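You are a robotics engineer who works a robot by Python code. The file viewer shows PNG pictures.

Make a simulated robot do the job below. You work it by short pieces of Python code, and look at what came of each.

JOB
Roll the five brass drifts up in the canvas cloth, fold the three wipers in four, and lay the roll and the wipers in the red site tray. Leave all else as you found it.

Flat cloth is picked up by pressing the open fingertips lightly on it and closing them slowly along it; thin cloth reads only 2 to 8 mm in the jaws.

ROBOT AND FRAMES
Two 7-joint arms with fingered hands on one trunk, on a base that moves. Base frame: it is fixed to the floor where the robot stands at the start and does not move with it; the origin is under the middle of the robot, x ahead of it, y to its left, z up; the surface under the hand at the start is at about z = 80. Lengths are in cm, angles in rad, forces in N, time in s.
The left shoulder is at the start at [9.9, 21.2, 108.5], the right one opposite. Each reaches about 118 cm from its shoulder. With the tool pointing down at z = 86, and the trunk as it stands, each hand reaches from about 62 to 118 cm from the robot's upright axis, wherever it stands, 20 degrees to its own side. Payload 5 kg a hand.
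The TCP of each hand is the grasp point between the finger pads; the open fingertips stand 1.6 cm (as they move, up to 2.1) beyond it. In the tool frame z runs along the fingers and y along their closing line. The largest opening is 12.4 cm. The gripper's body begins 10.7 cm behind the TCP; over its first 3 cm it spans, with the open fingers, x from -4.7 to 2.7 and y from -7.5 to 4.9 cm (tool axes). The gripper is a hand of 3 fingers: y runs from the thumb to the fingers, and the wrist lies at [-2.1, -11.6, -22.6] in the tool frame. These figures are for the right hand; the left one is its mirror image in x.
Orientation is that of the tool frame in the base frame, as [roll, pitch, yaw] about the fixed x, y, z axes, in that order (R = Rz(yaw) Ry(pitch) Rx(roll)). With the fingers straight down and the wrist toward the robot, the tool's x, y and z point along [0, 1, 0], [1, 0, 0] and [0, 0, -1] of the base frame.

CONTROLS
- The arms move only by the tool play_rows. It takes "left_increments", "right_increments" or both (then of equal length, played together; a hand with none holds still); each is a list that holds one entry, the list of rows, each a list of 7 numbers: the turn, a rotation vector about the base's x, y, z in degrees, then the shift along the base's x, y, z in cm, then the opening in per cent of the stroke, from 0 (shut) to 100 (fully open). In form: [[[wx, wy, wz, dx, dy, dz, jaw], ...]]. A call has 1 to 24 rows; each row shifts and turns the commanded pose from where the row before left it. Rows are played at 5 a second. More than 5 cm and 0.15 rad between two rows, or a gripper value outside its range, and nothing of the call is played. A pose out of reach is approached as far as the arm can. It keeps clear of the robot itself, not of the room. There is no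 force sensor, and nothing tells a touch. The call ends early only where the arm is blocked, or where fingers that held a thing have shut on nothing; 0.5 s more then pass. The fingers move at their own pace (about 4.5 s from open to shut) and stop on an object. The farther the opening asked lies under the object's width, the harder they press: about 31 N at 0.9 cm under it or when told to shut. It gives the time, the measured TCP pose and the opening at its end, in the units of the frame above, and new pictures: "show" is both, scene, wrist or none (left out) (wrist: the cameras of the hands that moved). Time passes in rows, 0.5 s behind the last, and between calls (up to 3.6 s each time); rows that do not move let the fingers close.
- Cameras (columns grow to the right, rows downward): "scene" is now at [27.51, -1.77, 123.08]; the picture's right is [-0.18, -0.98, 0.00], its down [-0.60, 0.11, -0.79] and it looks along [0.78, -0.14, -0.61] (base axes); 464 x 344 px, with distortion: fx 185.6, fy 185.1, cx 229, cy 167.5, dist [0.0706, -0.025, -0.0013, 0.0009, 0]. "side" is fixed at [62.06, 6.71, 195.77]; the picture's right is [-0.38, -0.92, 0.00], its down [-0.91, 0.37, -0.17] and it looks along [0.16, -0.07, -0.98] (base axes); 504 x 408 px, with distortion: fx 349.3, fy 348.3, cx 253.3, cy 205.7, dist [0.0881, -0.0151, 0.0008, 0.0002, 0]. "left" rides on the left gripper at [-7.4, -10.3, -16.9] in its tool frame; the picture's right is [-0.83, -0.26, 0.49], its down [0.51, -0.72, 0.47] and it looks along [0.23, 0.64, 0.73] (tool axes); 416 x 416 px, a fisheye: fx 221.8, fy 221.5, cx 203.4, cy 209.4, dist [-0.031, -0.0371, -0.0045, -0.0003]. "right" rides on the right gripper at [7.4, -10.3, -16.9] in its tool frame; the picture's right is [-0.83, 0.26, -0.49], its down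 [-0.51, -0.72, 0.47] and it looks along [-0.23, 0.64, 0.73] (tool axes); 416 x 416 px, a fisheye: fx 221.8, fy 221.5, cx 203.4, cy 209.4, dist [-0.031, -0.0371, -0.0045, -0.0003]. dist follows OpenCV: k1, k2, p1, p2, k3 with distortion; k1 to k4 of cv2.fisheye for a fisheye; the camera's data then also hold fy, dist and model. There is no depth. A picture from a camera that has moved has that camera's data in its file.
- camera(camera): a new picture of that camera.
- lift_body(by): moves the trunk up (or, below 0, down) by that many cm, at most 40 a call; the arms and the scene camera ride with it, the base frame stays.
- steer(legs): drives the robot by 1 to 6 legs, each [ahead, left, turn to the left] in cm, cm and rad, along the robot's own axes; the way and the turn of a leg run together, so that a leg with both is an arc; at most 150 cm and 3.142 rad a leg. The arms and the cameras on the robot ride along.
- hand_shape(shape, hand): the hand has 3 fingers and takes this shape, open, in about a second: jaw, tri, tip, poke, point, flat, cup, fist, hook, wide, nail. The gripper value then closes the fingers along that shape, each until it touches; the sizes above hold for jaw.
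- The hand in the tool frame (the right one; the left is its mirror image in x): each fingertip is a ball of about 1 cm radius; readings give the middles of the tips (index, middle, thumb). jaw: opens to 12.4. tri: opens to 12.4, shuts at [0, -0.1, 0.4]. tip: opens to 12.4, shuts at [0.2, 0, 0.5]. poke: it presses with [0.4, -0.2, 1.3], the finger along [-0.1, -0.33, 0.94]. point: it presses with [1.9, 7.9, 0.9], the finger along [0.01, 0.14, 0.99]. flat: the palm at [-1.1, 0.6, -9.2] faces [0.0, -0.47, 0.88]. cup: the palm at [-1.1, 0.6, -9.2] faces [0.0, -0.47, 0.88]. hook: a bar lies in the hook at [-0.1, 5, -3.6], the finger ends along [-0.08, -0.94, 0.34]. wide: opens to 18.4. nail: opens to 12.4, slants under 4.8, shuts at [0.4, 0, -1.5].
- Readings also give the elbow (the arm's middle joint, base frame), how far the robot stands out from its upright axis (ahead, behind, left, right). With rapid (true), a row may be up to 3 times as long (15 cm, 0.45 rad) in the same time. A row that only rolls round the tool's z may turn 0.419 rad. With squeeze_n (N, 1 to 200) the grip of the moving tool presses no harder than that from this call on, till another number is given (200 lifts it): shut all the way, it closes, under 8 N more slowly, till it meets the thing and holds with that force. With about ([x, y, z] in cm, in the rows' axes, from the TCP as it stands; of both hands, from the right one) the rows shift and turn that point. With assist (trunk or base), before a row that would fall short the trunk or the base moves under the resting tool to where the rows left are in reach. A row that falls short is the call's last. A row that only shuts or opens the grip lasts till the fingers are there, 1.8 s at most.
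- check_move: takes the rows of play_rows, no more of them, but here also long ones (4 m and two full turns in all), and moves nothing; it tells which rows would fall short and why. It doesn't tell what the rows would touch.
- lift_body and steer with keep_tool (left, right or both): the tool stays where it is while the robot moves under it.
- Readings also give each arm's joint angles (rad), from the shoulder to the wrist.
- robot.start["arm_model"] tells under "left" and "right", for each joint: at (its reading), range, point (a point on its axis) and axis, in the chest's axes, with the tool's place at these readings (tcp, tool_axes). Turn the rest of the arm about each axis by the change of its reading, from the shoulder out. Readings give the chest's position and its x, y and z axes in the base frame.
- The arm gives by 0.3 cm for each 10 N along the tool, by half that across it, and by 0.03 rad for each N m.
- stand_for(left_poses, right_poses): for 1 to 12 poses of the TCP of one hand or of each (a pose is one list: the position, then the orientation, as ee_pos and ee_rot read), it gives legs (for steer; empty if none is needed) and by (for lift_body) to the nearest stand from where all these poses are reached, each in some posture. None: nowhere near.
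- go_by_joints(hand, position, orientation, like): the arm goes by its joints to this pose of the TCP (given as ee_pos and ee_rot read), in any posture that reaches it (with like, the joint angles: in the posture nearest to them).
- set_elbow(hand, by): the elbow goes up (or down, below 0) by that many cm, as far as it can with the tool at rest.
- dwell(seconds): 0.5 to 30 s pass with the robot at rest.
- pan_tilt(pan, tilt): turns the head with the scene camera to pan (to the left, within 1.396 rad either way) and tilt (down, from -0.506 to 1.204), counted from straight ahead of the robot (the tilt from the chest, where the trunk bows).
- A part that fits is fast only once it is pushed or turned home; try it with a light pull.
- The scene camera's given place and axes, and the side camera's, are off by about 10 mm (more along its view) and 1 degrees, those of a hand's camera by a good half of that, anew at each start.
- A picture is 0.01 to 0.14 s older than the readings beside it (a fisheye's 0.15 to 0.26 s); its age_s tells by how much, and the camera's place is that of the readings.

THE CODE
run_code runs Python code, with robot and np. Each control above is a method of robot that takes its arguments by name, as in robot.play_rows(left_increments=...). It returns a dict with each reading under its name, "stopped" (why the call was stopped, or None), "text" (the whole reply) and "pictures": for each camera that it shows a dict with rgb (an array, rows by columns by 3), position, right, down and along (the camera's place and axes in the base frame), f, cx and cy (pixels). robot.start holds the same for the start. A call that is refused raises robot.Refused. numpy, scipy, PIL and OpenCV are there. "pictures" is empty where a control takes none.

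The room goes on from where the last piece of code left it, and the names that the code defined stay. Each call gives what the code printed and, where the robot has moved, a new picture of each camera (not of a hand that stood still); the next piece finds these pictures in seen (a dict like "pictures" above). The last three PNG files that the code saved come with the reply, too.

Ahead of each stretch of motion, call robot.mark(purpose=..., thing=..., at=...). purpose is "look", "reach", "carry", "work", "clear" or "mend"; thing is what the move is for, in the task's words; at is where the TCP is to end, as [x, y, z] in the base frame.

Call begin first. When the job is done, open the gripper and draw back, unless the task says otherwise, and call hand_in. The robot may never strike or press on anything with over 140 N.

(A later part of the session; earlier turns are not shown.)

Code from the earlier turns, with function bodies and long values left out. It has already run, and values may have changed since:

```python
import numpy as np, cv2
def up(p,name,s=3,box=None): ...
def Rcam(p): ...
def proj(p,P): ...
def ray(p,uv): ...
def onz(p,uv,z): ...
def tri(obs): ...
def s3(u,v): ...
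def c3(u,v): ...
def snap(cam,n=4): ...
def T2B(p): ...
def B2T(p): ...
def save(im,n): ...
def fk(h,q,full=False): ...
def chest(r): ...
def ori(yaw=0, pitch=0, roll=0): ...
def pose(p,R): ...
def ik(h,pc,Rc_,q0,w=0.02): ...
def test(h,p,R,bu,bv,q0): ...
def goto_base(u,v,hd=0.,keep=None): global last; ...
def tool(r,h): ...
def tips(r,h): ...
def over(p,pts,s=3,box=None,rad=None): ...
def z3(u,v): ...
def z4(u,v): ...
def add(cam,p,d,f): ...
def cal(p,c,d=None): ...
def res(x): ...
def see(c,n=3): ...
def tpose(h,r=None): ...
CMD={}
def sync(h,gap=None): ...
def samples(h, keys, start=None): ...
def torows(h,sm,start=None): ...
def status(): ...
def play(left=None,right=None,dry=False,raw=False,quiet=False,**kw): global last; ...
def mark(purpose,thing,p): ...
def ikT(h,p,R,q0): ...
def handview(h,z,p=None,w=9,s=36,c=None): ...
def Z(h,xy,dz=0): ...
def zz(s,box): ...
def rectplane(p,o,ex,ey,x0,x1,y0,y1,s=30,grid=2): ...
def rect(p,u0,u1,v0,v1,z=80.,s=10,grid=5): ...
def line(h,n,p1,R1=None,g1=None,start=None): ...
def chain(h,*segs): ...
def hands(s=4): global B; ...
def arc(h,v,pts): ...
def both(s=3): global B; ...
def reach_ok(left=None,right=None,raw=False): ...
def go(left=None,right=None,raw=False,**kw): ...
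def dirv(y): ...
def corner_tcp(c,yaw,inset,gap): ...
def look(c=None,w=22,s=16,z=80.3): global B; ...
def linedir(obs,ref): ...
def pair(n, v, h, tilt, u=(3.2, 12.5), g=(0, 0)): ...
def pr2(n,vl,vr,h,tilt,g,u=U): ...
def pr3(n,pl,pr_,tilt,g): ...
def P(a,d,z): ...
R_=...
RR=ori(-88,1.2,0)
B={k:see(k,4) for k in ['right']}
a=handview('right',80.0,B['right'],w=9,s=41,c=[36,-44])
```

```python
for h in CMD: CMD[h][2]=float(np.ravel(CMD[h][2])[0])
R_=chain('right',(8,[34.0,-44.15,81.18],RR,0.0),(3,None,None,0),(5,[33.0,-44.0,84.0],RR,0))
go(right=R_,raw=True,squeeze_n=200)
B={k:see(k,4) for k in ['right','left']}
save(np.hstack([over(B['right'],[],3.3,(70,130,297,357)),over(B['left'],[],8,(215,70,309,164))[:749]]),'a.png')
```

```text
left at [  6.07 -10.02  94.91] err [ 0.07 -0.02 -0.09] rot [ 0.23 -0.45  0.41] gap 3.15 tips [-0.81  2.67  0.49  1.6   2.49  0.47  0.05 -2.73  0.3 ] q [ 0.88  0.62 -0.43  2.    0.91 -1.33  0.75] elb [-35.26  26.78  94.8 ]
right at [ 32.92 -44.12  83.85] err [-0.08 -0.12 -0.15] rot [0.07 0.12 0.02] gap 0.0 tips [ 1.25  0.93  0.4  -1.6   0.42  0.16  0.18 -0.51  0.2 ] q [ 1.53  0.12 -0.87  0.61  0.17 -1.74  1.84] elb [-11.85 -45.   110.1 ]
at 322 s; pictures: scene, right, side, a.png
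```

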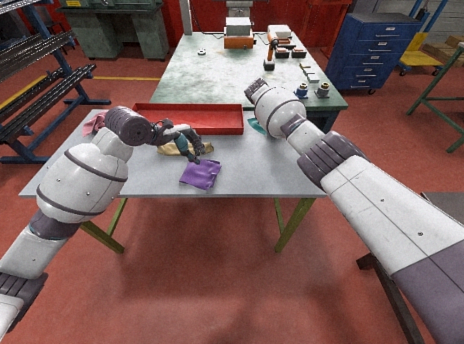

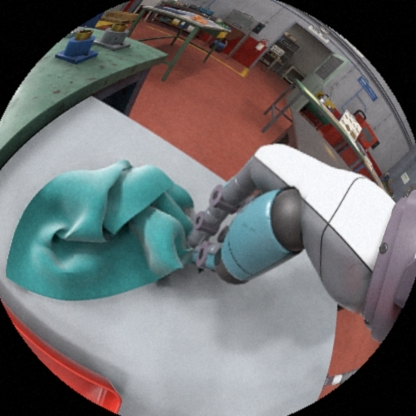

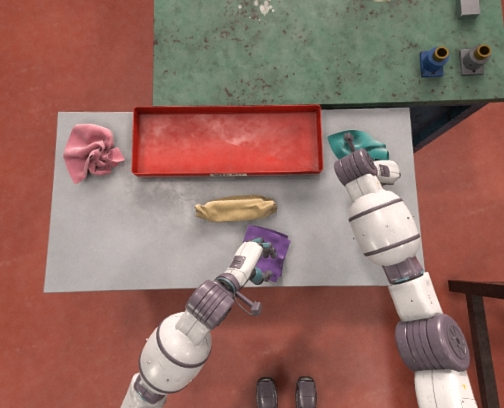

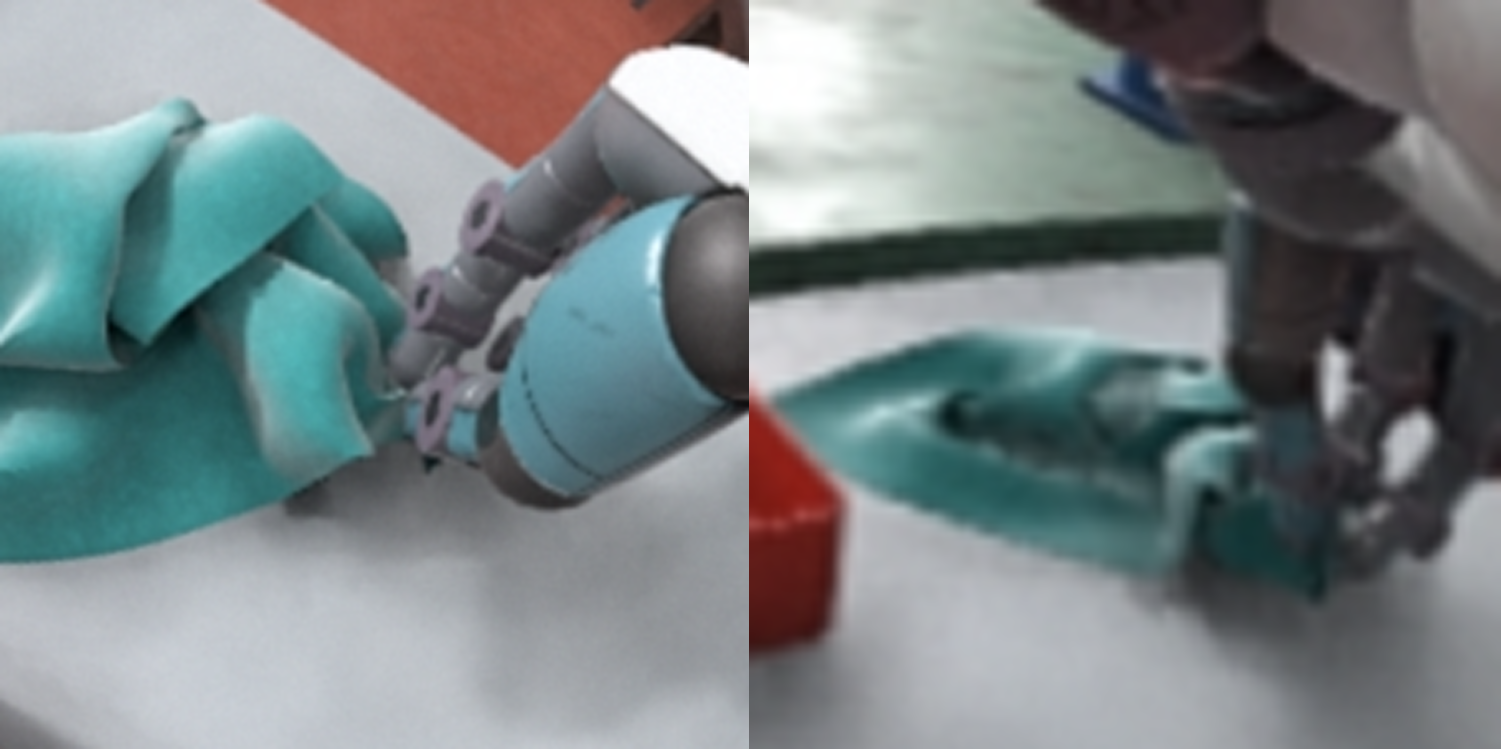

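```python
R_=[(8,[28,-43,90],ori(-70,3,0),0),(14,[17,-39,111],ori(0,25,0),0)]
print(reach_ok(right=R_), reach_ok(right=[R_[0],(14,[17,-39,111],ori(0,10,0),0)]))
mark('work','teal wiper',[17,-39,111])
go(right=R_)
B={k:see(k,4) for k in ['right','left','scene','side']}
save(np.hstack([over(B['right'],[],2.2,(0,60,356,416)),over(B['left'],[],3.0,(140,0,401,261))[:783]]),'a.png')
save(over(B['scene'],[],6,(200,60,350,210)),'b.png')
```

```text
True True
left at [  6.05 -10.08  94.89] err [ 0.05 -0.08 -0.11] rot [ 0.23 -0.35  0.41] gap 3.15 tips [-0.81  2.67  0.49  1.6   2.49  0.47  0.05 -2.73  0.3 ] q [ 0.88  0.62 -0.43  2.    0.91 -1.33  0.75] elb [-35.38  26.77  94.8 ]
right at [ 16.91 -39.15 110.85] err [-0.09 -0.15 -0.15] rot [-0.   -0.01 -0.08] gap 0.0 tips [ 0.7   0.82  0.53 -1.51  0.58  0.32 -0.35 -0.49  0.16] q [ 1.4   0.85 -0.92  2.08  0.41 -1.33  1.02] elb [-26.28 -76.18 112.18]
at 331 s; pictures: scene, right, side, a.png, b.png
```

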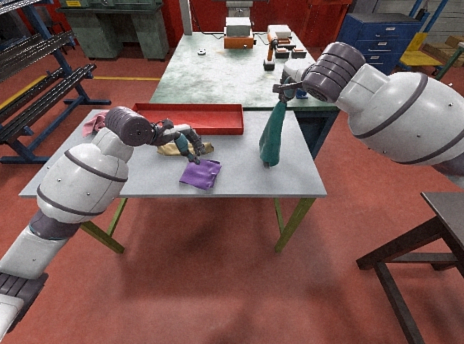

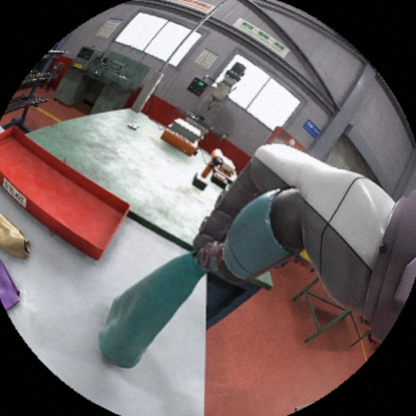

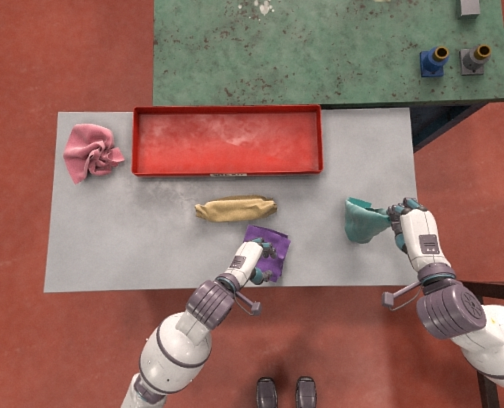

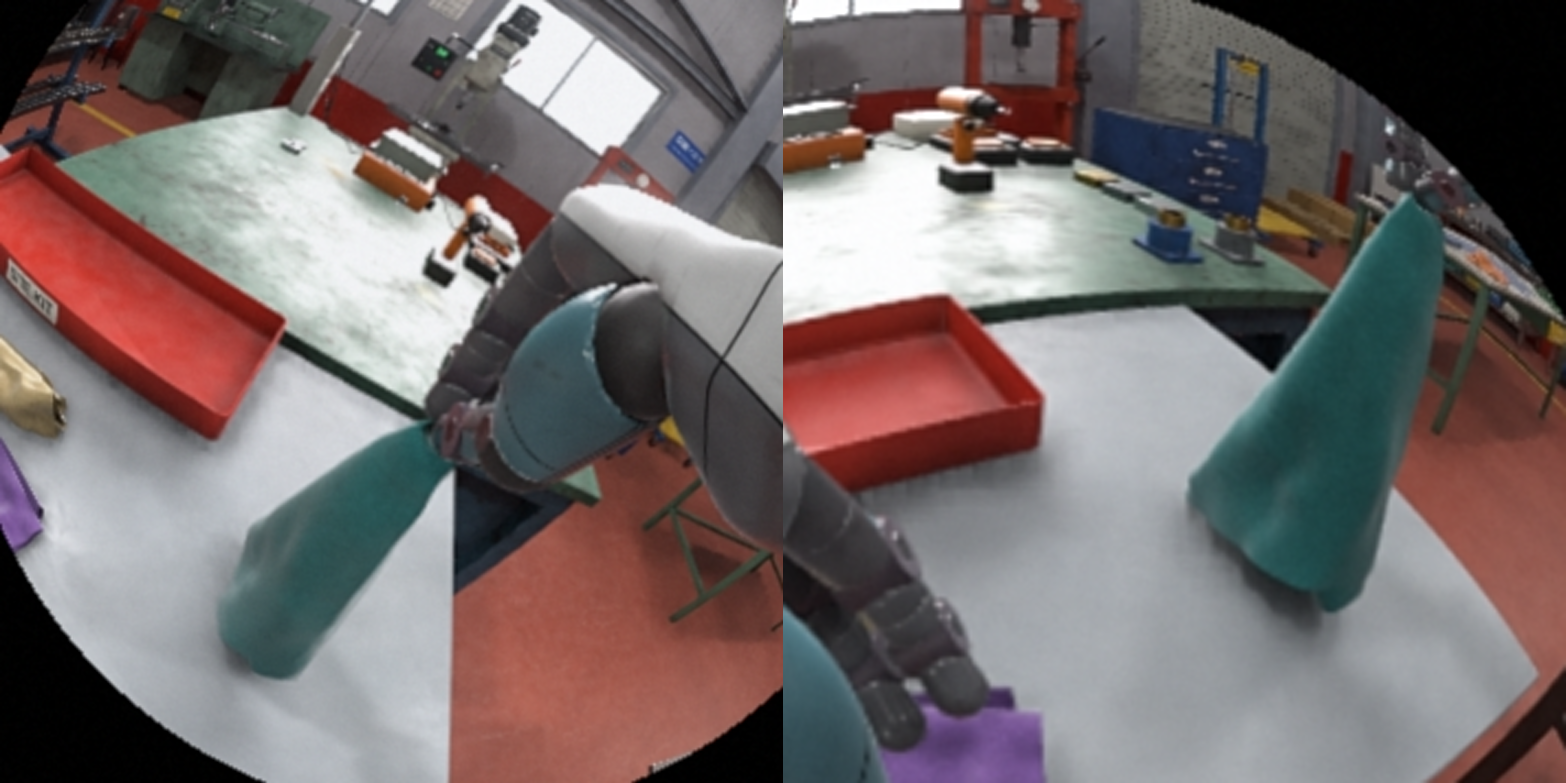

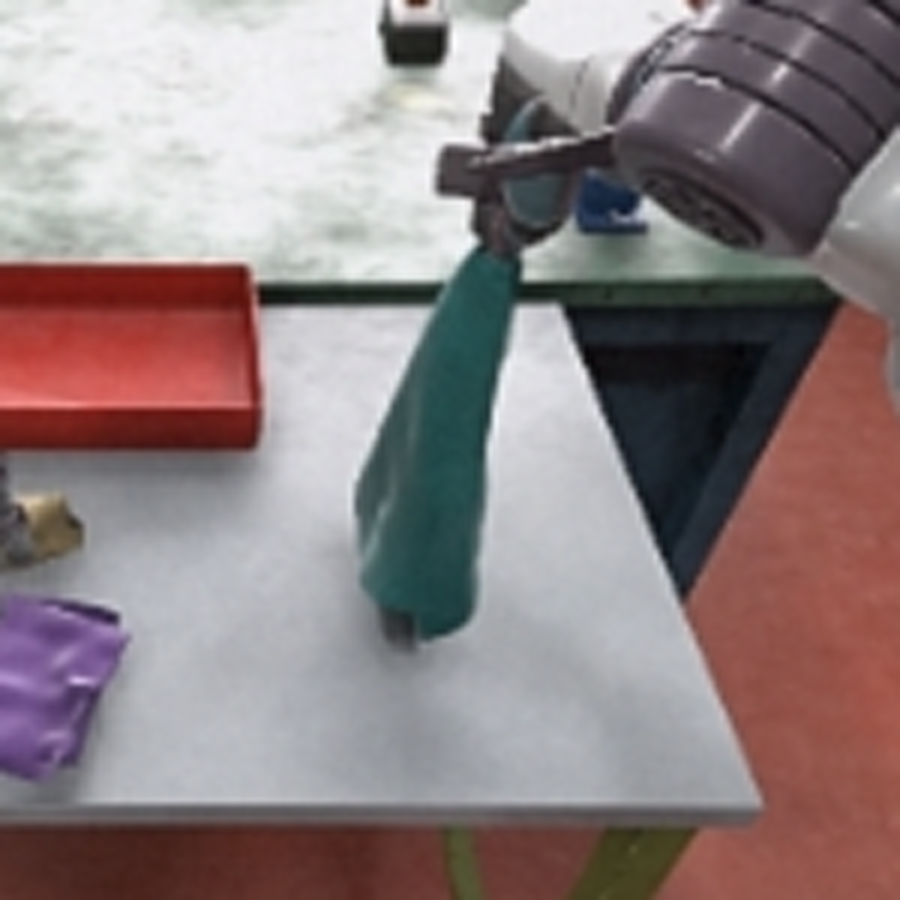

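```python
B={k:see(k,8) for k in ['right','left','scene','side']}
def gam(p,g=0.7):
    q=dict(p);q['rgb']=(255*(p['rgb']/255.)**g).astype(np.uint8);return q
save(np.hstack([over(gam(B['side']),[],10,(335,180,415,260)),over(gam(B['right']),[],5.5,(80,235,225,381))[:800]]),'a.png')
save(np.hstack([over(gam(B['left']),[],5,(255,50,385,220)),over(gam(B['scene']),[],10,(240,92,305,177))]),'b.png')
```

```text
at 331 s; pictures: a.png, b.png
```

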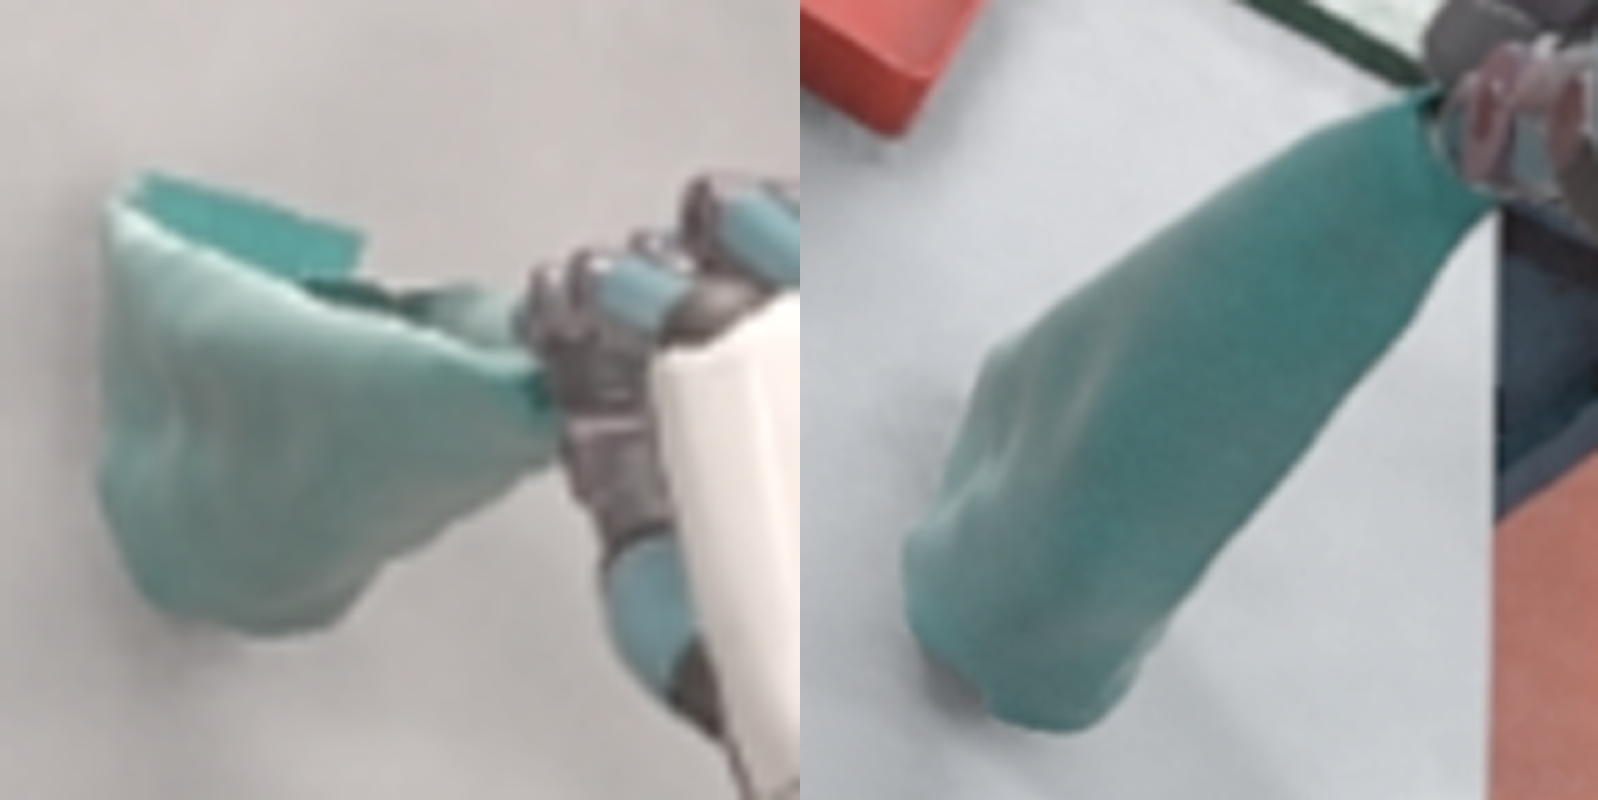

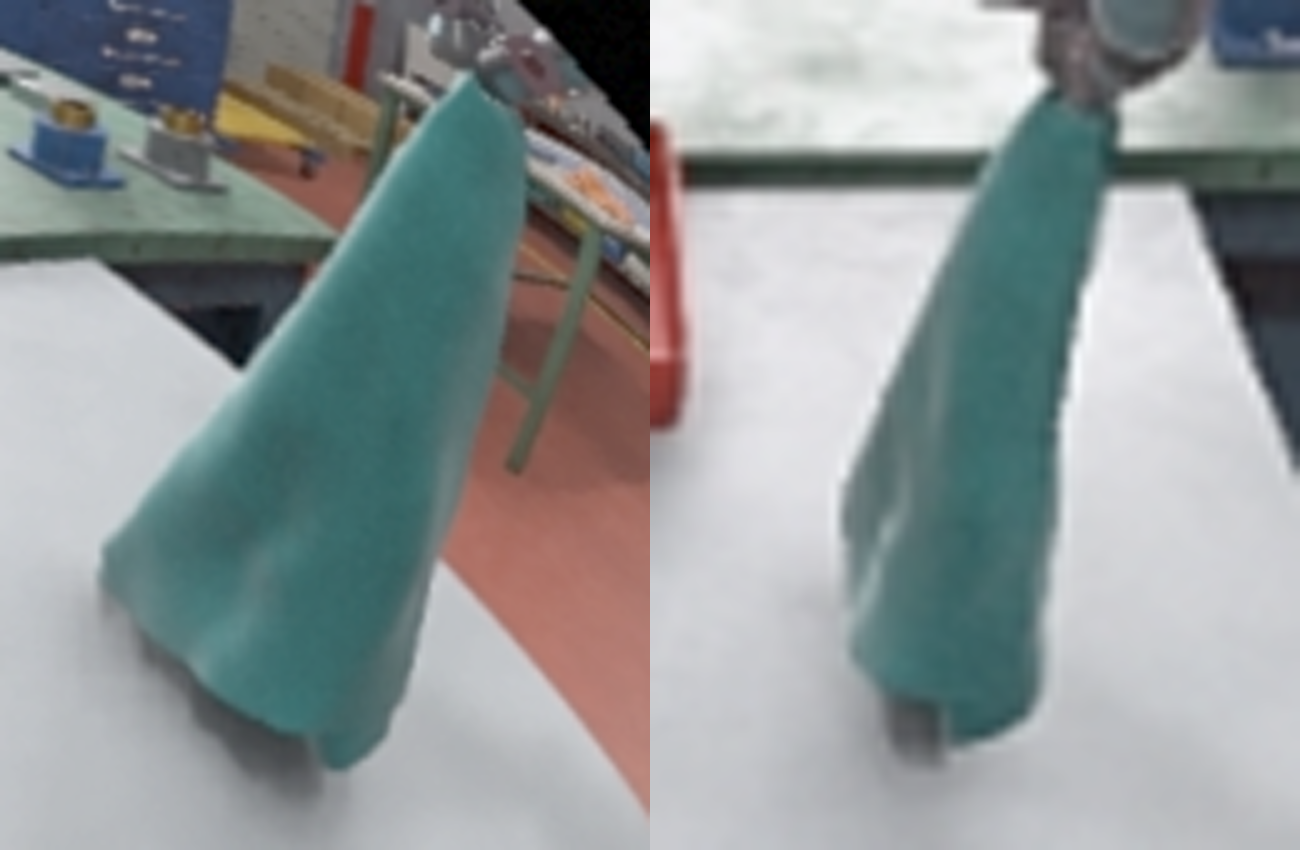

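```python
for yw,pt,rl in [(-90,10,0),(-90,10,25),(-120,10,0),(-120,0,25),(-120,-20,25),(-135,-20,20),(-150,-30,10)]:
    print(yw,pt,rl, reach_ok(right=[(22,[14,-38,118],ori(yw,pt,rl),0)]))
```

```text
-90 10 0 True
-90 10 25 True
-120 10 0 True
right hand would fall short: row 19, 20, 21, 22 (row 19: joint 6, 7 at its end (1 is at the shoulder); short by 0.2 cm and 0.052 rad; another posture of the arm reaches the last pose; with assist the robot looks for a place from which the rows are in reach)
right fingertips at the last pose, as now bent (base frame): [[57.5, -27.6, 117.7], [56.4, -25.9, 116.9], [57.9, -26.0, 117.5]]
-120 0 25 False
right hand would fall short: row 21, 22 (row 21: joint 6, 7 at its end (1 is at the shoulder); short by 0.3 cm and 0.087 rad; another posture of the arm reaches the last pose; with assist the robot looks for a place from which the rows are in reach)
right fingertips at the last pose, as now bent (base frame): [[57.7, -27.5, 117.5], [56.5, -25.8, 116.8], [57.9, -25.9, 117.7]]
-120 -20 25 False
right hand would fall short: row 18, 19, 20, 21, 22 (row 18: joint 6, 7 at its end (1 is at the shoulder); short by 0.3 cm and 0.087 rad; another posture of the arm reaches the last pose; with assist the robot looks for a place from which the rows are in reach)
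right fingertips at the last pose, as now bent (base frame): [[57.4, -27.5, 117.4], [56.7, -25.5, 116.9], [58.0, -26.0, 117.7]]
-135 -20 20 False
right hand would fall short: row 17, 18, 19, 20, 21, 22 (row 17: joint 6, 7 at its end (1 is at the shoulder); short by 0.5 cm and 0.122 rad; another posture of the arm reaches the last pose; with assist the robot looks for a place from which the rows are in reach)
right fingertips at the last pose, as now bent (base frame): [[57.3, -27.3, 117.2], [57.0, -25.1, 117.0], [58.1, -26.1, 117.9]]
-150 -30 10 False
at 331 s; pictures: scene, side
```

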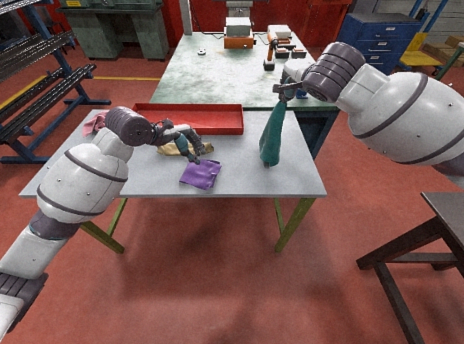

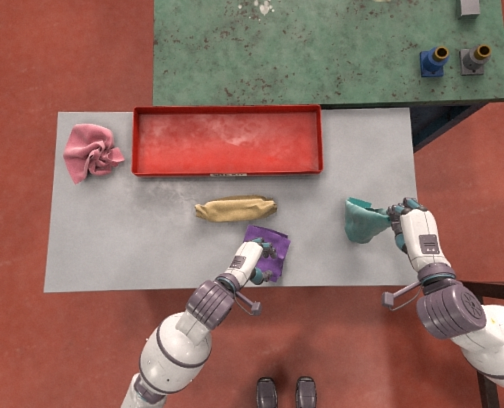

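```python
mark('work','teal wiper',[15,-38,118.5])
go(right=[(16,[15,-38,118.5],ori(-95,10,0),0),(3,None,None,0)])
B={k:see(k,5) for k in ['right','left','scene','side']}
save(np.hstack([over(gam(B['left']),[],4.2,(235,10,405,220)),over(gam(B['scene']),[],8,(225,70,315,181))[:882]]),'a.png')
save(np.hstack([over(gam(B['side']),[],7,(325,170,435,280)),over(gam(B['right']),[],4.4,(70,210,245,385))[:770]]),'b.png')
```

```text
left at [  6.06 -10.07  94.89] err [ 0.06 -0.07 -0.11] rot [ 0.23 -0.35  0.41] gap 3.15 tips [-0.81  2.67  0.49  1.56  2.58  0.48  0.05 -2.73  0.3 ] q [ 0.88  0.62 -0.43  2.    0.91 -1.33  0.75] elb [-35.27  26.83  94.71]
right at [ 14.91 -38.14 118.38] err [-0.09 -0.14 -0.12] rot [-0.02 -0.23  0.15] gap 0.0 tips [ 0.74  1.05  0.5  -1.64  0.38  0.16  0.01 -0.46  0.29] q [ 2.45  0.35 -2.09  1.46  1.63 -2.02  2.54] elb [-14.2  -55.45 147.99]
at 337 s; pictures: scene, right, side, a.png, b.png
```

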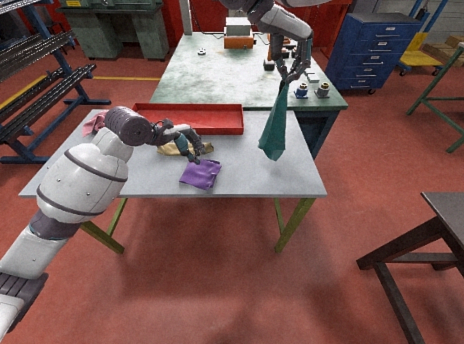

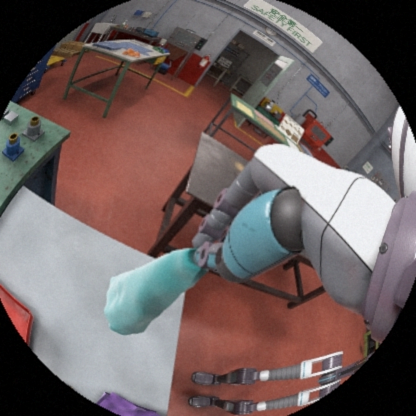

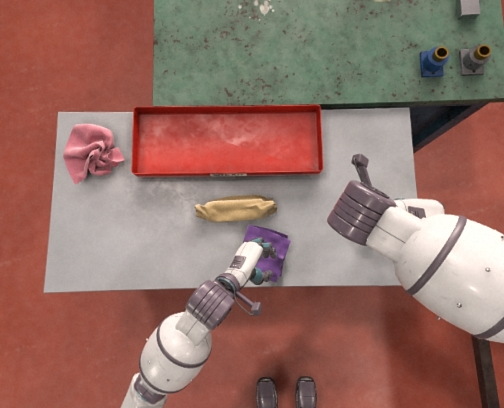

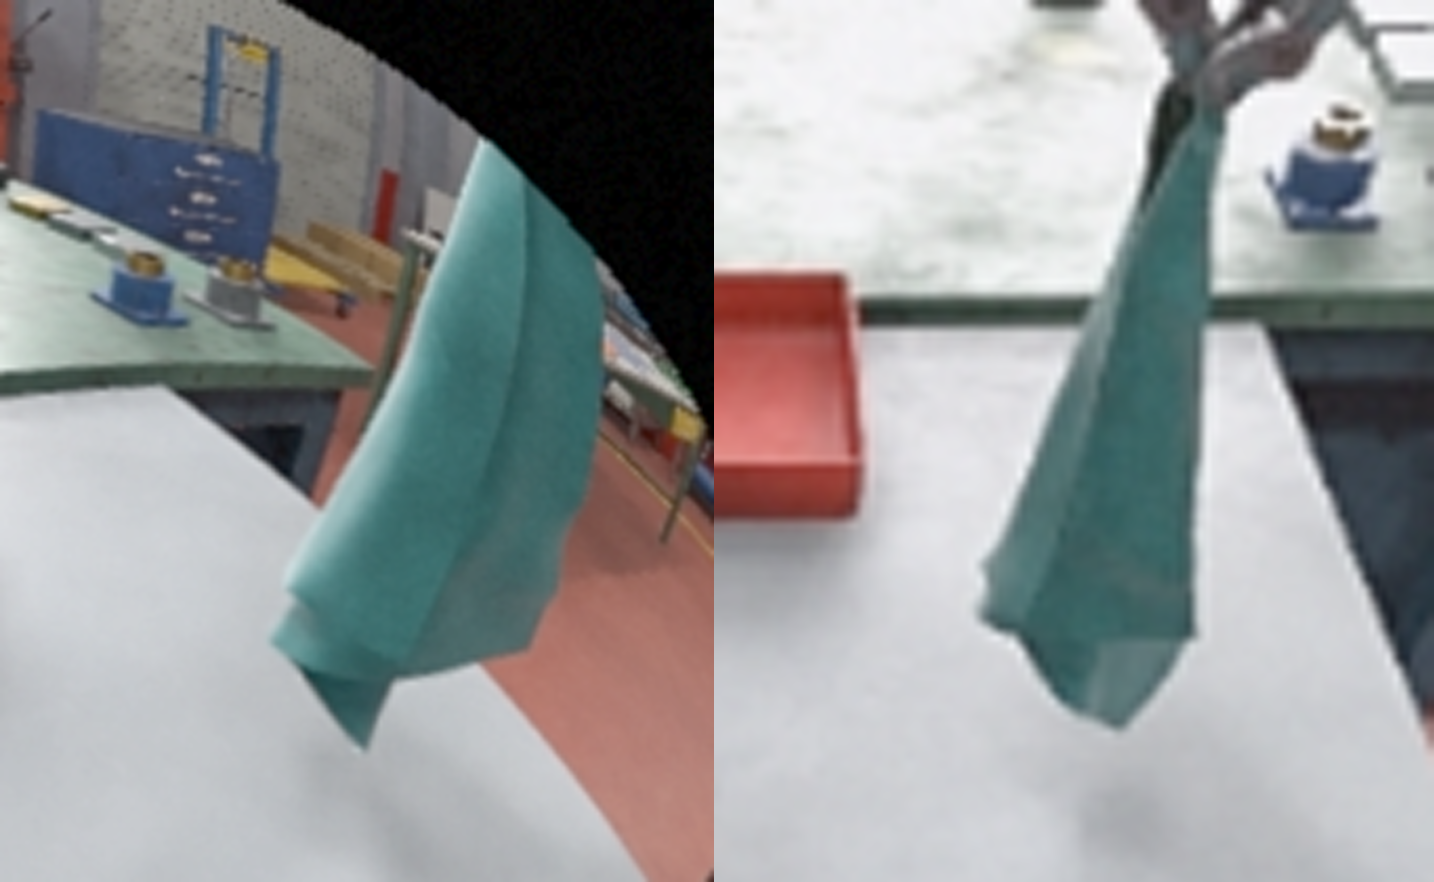

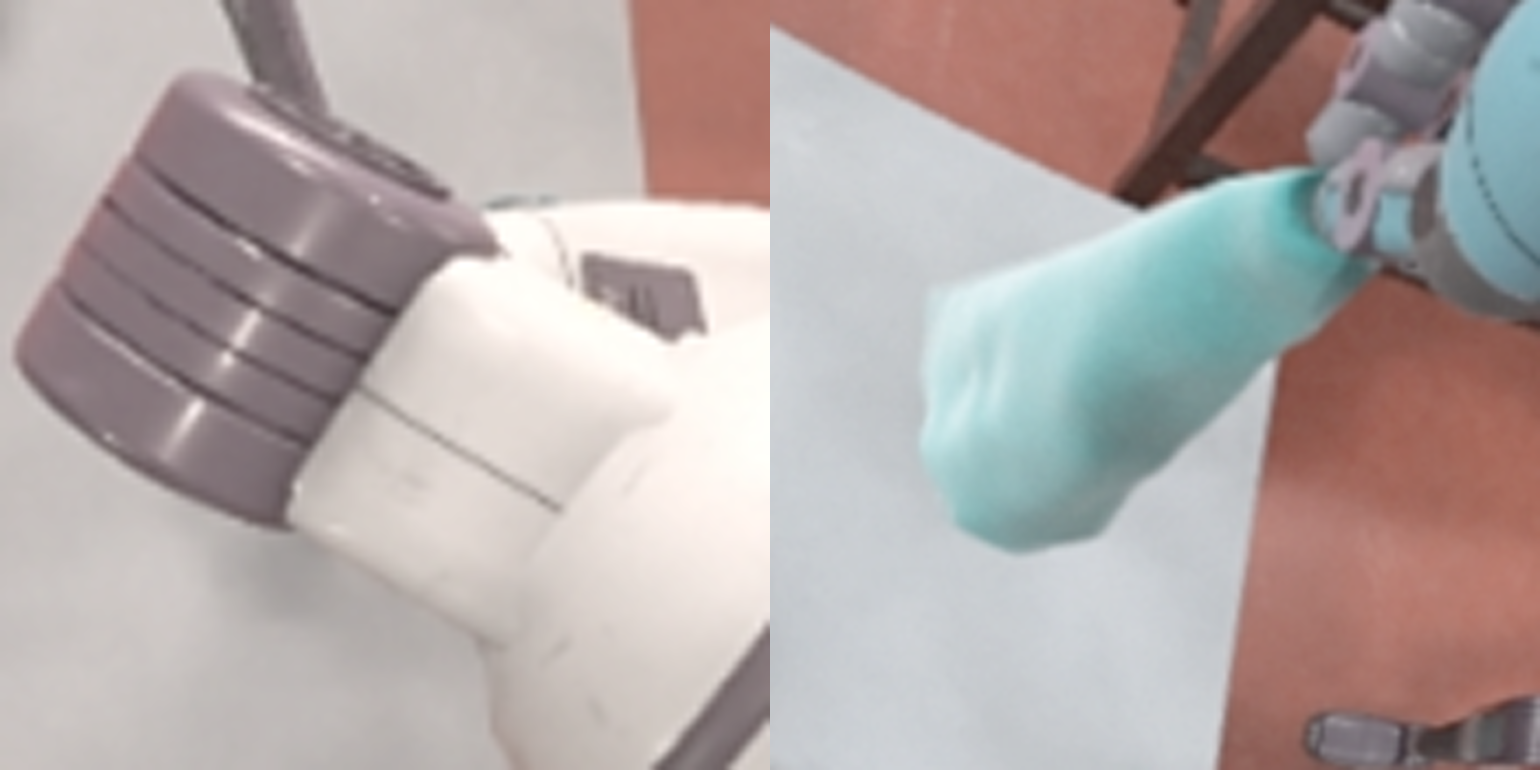

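```python
def Lp(x,y): return (B['left'],(235+(x+.5)/4.2-.5,10+(y+.5)/4.2-.5))
def Sp(x,y): return (B['scene'],(225+(x-714+.5)/8-.5,70+(y+.5)/8-.5))
for n,a,b in [('corner',(395,678),(1015,635)),('right',(530,650),(1195,635)),('tip',(366,750),(1120,730)),('left1',(270,641),(978,615)),('left2',(287,587),(982,566))]:
    X,r=tri([Lp(*a),Sp(*b)]);print(n,B2T(X).round(1),r,np.linalg.norm(B2T(X)-CMD['right'][0]).round(1))
save(np.hstack([over(gam(B['left'],.8),[],9,(285,115,375,200)),over(gam(B['scene'],.6),[],17,(250,122,295,167))]),'a.png')
print(B2T(B['left']['position']),B2T(B['scene']['position']))
```

```text
corner [ 12.  -34.3  92.2] [0.15 0.15] 26.7
right [ 10.6 -42.6  93.2] [0.05 0.05] 26.0
tip [ 15.5 -42.1  81.6] [0.24 0.24] 37.2
left1 [ 17.5 -33.5  88.9] [0.51 0.51] 30.0
left2 [ 17.6 -33.3  92.1] [0.33 0.33] 27.0
[ -1.85  -7.52 112.34] [-41.79 -21.08 142.92]
at 337 s; pictures: a.png
```

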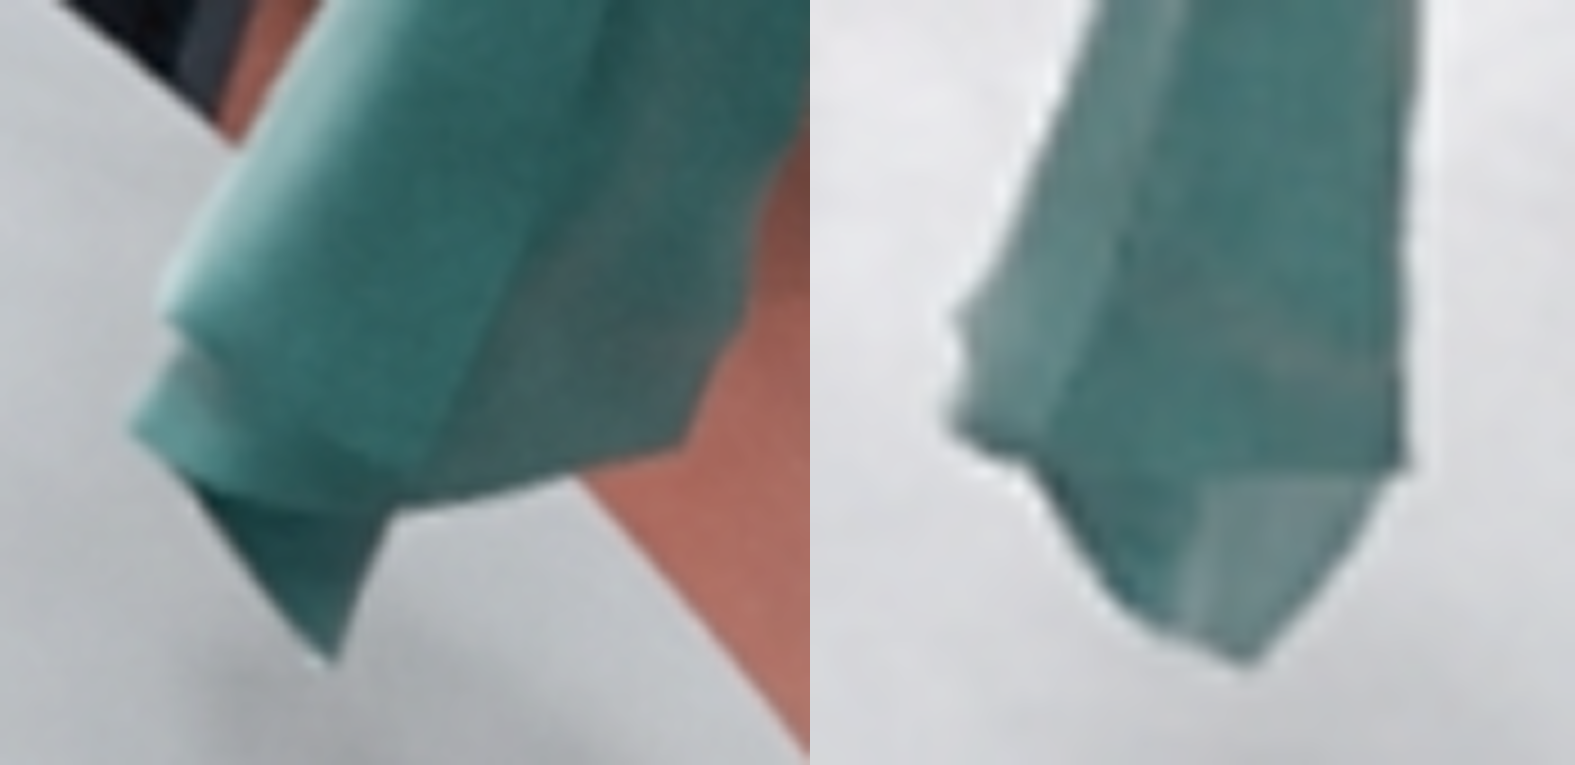

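```python
mark('work','teal wiper',[13,-38,118])
go(right=[(12,[14,-38,118.5],ori(-5,10,0),0),(12,[13,-38,118],ori(86,5,0),0)])
last=robot.dwell(seconds=0.8)
B={k:see(k,5) for k in ['right','left','scene','side']}
save(np.hstack([over(gam(B['left']),[],4.2,(235,10,405,220)),over(gam(B['scene']),[],8,(225,70,315,181))[:882]]),'a.png')
save(np.hstack([over(gam(B['side']),[],7,(325,170,435,280)),over(gam(B['right']),[],4.4,(70,210,245,385))[:770]]),'b.png')
```

```text
left at [  6.11 -10.03  94.86] err [ 0.11 -0.03 -0.14] rot [ 0.35 -0.36  0.41] gap 3.15 tips [-0.81  2.67  0.49  1.56  2.58  0.48  0.05 -2.73  0.3 ] q [ 0.88  0.62 -0.43  2.    0.91 -1.33  0.75] elb [-35.27  26.79  94.79]
right at [ 12.99 -37.98 117.86] err [-0.01  0.02 -0.14] rot [0.31 0.09 0.15] gap 0.0 tips [ 0.76  0.6   0.53 -1.51  0.75  0.43 -0.58 -0.42  0.22] q [ 2.23  0.86 -1.73  1.52  2.32 -1.14 -0.96] elb [-22.82 -76.   136.71]
at 343 s; pictures: scene, right, side, a.png, b.png
```

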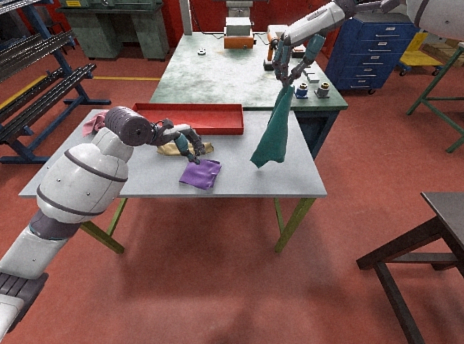

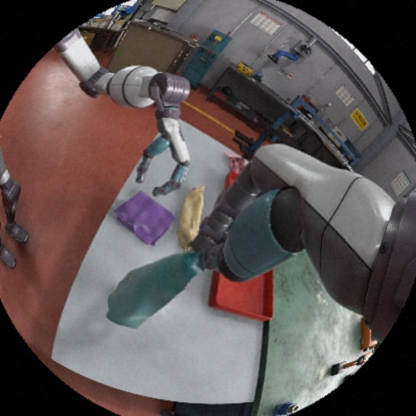

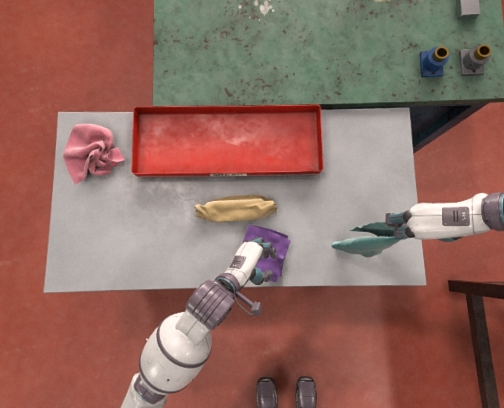

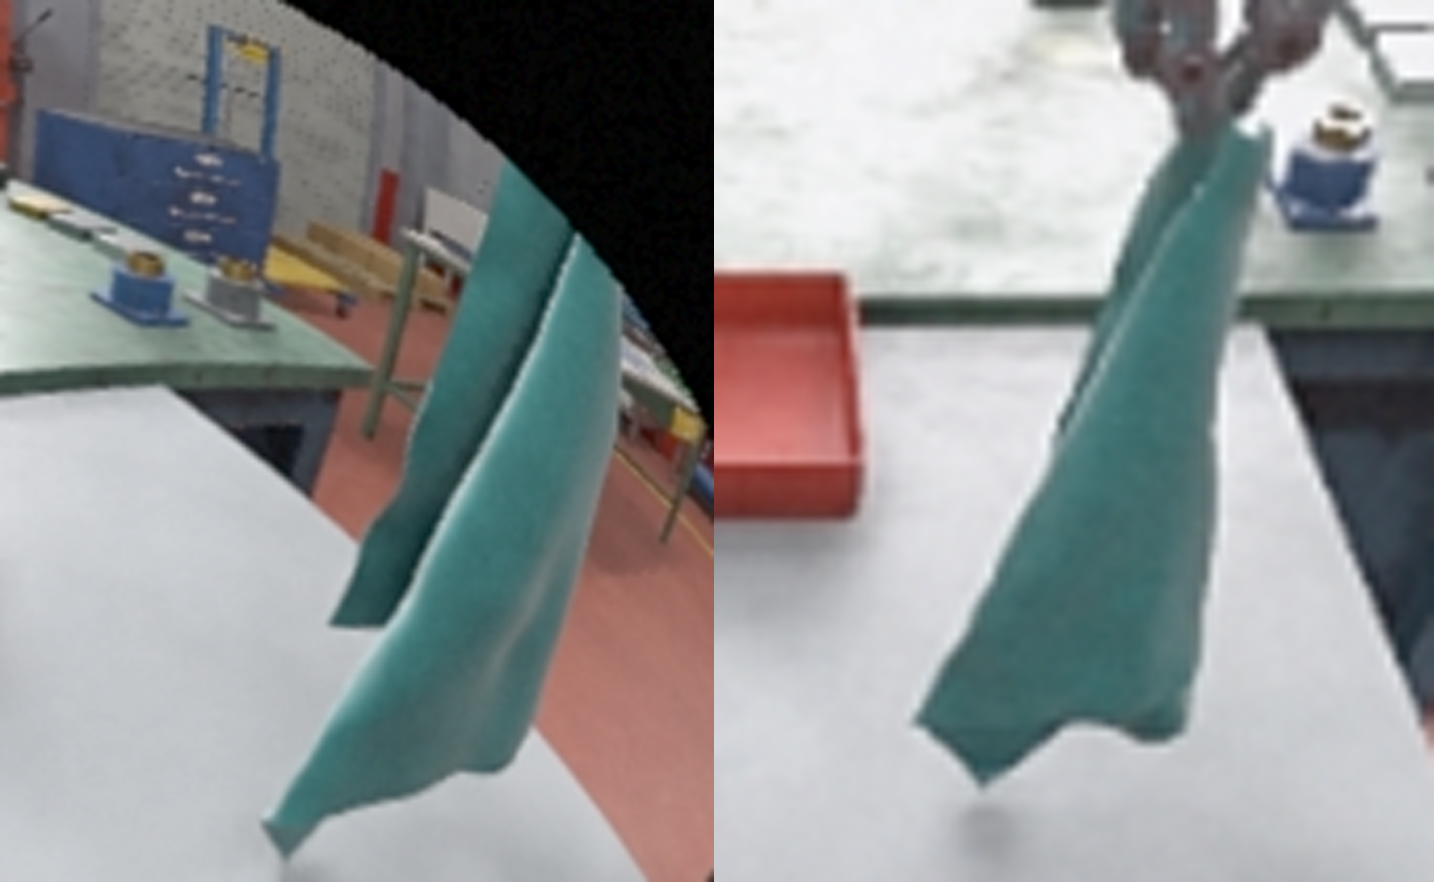

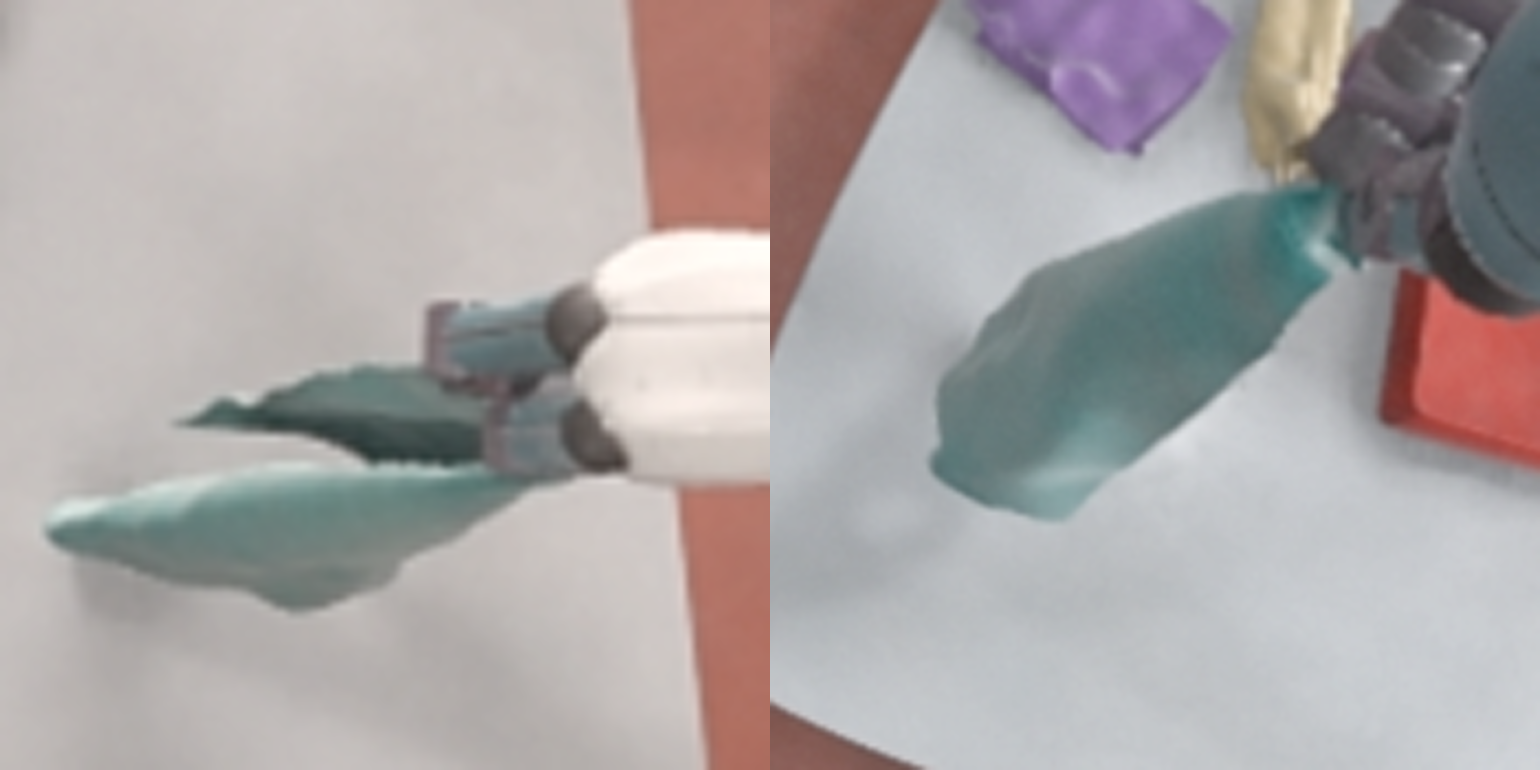

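```python
B={k:see(k,5) for k in ['left','scene','side']}
save(np.hstack([over(gam(B['left'],.8),[],7,(285,105,375,220)),over(gam(B['side'],.8),[],11.5,(325,205,400,275))]),'a.png')
def Tp(x,y): return (B['side'],(325+(x+.5)/7-.5,170+(y+.5)/7-.5))
for n,a,b in [('corner',(330,625),(176,423)),('lobe tip',(262,822),(47,522))]:
    X,r=tri([Lp(*a),Tp(*b)]);print(n,B2T(X).round(1),r,np.linalg.norm(B2T(X)-CMD['right'][0]).round(1))
X,r=tri([Lp(262,822),Sp(915,720)]);print(B2T(X).round(1),r)
```

```text
corner [ 15.6 -33.9  92. ] [0.01 0.01] 26.4
lobe tip [ 11.8 -29.7  86. ] [0. 0.] 33.1
[ 12.  -29.9  85.8] [0.06 0.06]
at 343 s; pictures: a.png
```

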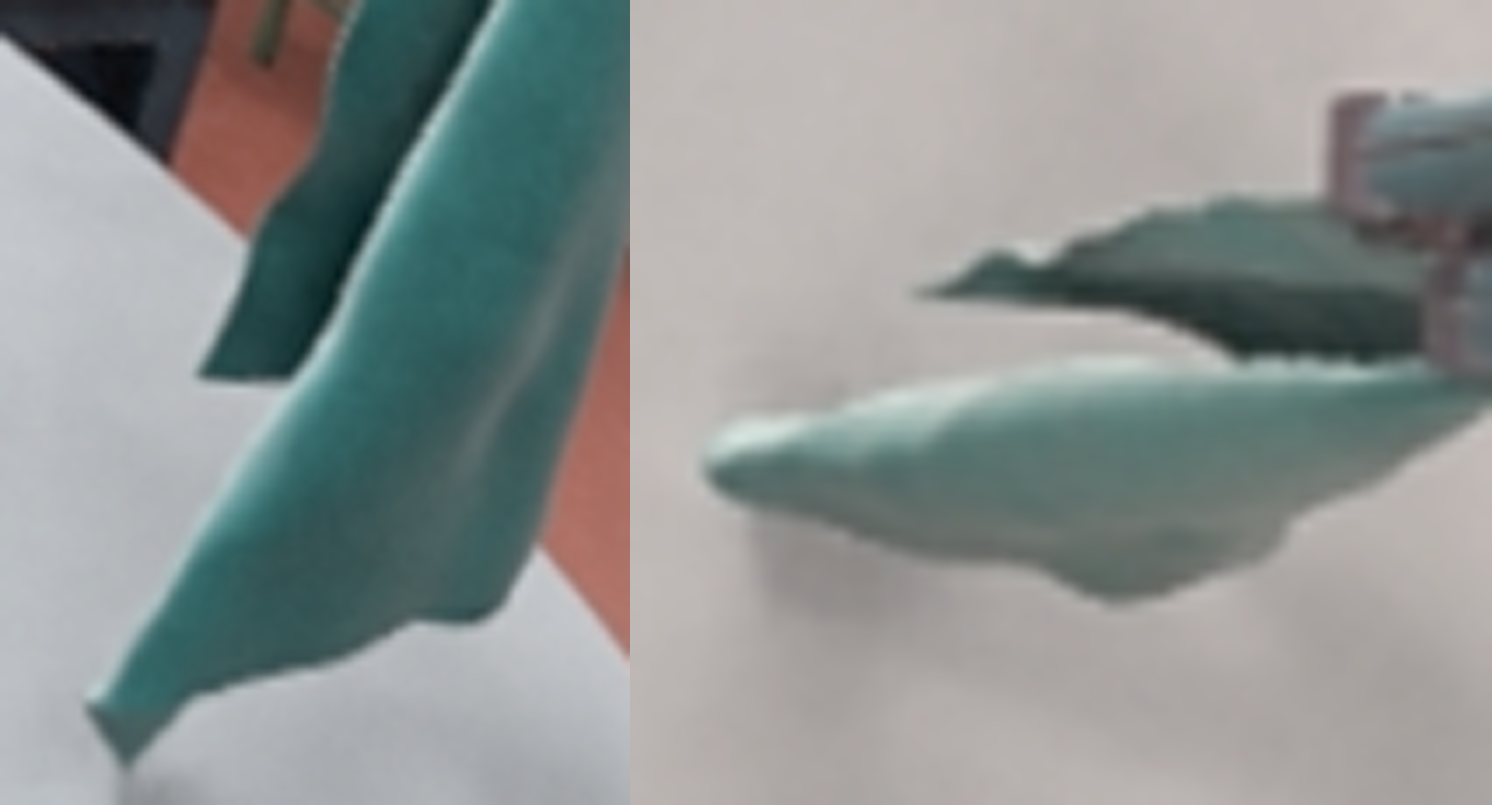

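```python
RL=ori(-8,-8,-45);zt=RL[:,2]
tg=np.array([16.2,-35.6,93.7])-0.45*zt
pre=tg+np.array([0.7,5.0,1.5])
mark('reach','teal wiper',tg)
go(left=[(6,[13,-20,97],RL,2.7),(6,pre,RL,2.7)])
B={k:see(k,5) for k in ['left','scene','side']}
T=B2T(tips(last,'left'));print(T.round(1),tg)
Tt=T2B(T+(tg-pre))
save(np.hstack([over(gam(B['left'],.8),np.vstack([Tt,T2B([15.6,-33.9,92.0])]),5,(150,170,310,330),rad=1),over(gam(B['side'],.8),np.vstack([Tt,T2B([15.6,-33.9,92.0])]),11.5,(325,205,400,275),rad=1)[:800]]),'a.png')
```

```text
left at [ 17.08 -30.41  95.37] err [ 0.08 -0.11 -0.15] rot [ 0.13 -0.06  0.28] gap 2.53 tips [-0.95  2.29  0.54  1.56  2.27  0.54  0.   -2.35  0.41] q [ 1.09  0.25 -0.55  1.55  0.96 -1.19  0.68] elb [-24.09  10.02  94.4 ]
right at [ 12.94 -38.01 117.83] err [-0.06 -0.01 -0.17] rot [ 0.21  0.22 -0.03] gap 0.0 tips [ 0.76  0.6   0.53 -1.51  0.75  0.43 -0.58 -0.42  0.22] q [ 2.23  0.86 -1.74  1.52  2.32 -1.14 -0.95] elb [-22.81 -76.01 136.79]
[[ 19.1 -32.   95.4]
 [ 19.3 -30.2  93.7]
 [ 14.7 -30.1  95.3]] [ 16.31 -35.3   94.02]
at 346 s; pictures: scene, left, side, a.png
```

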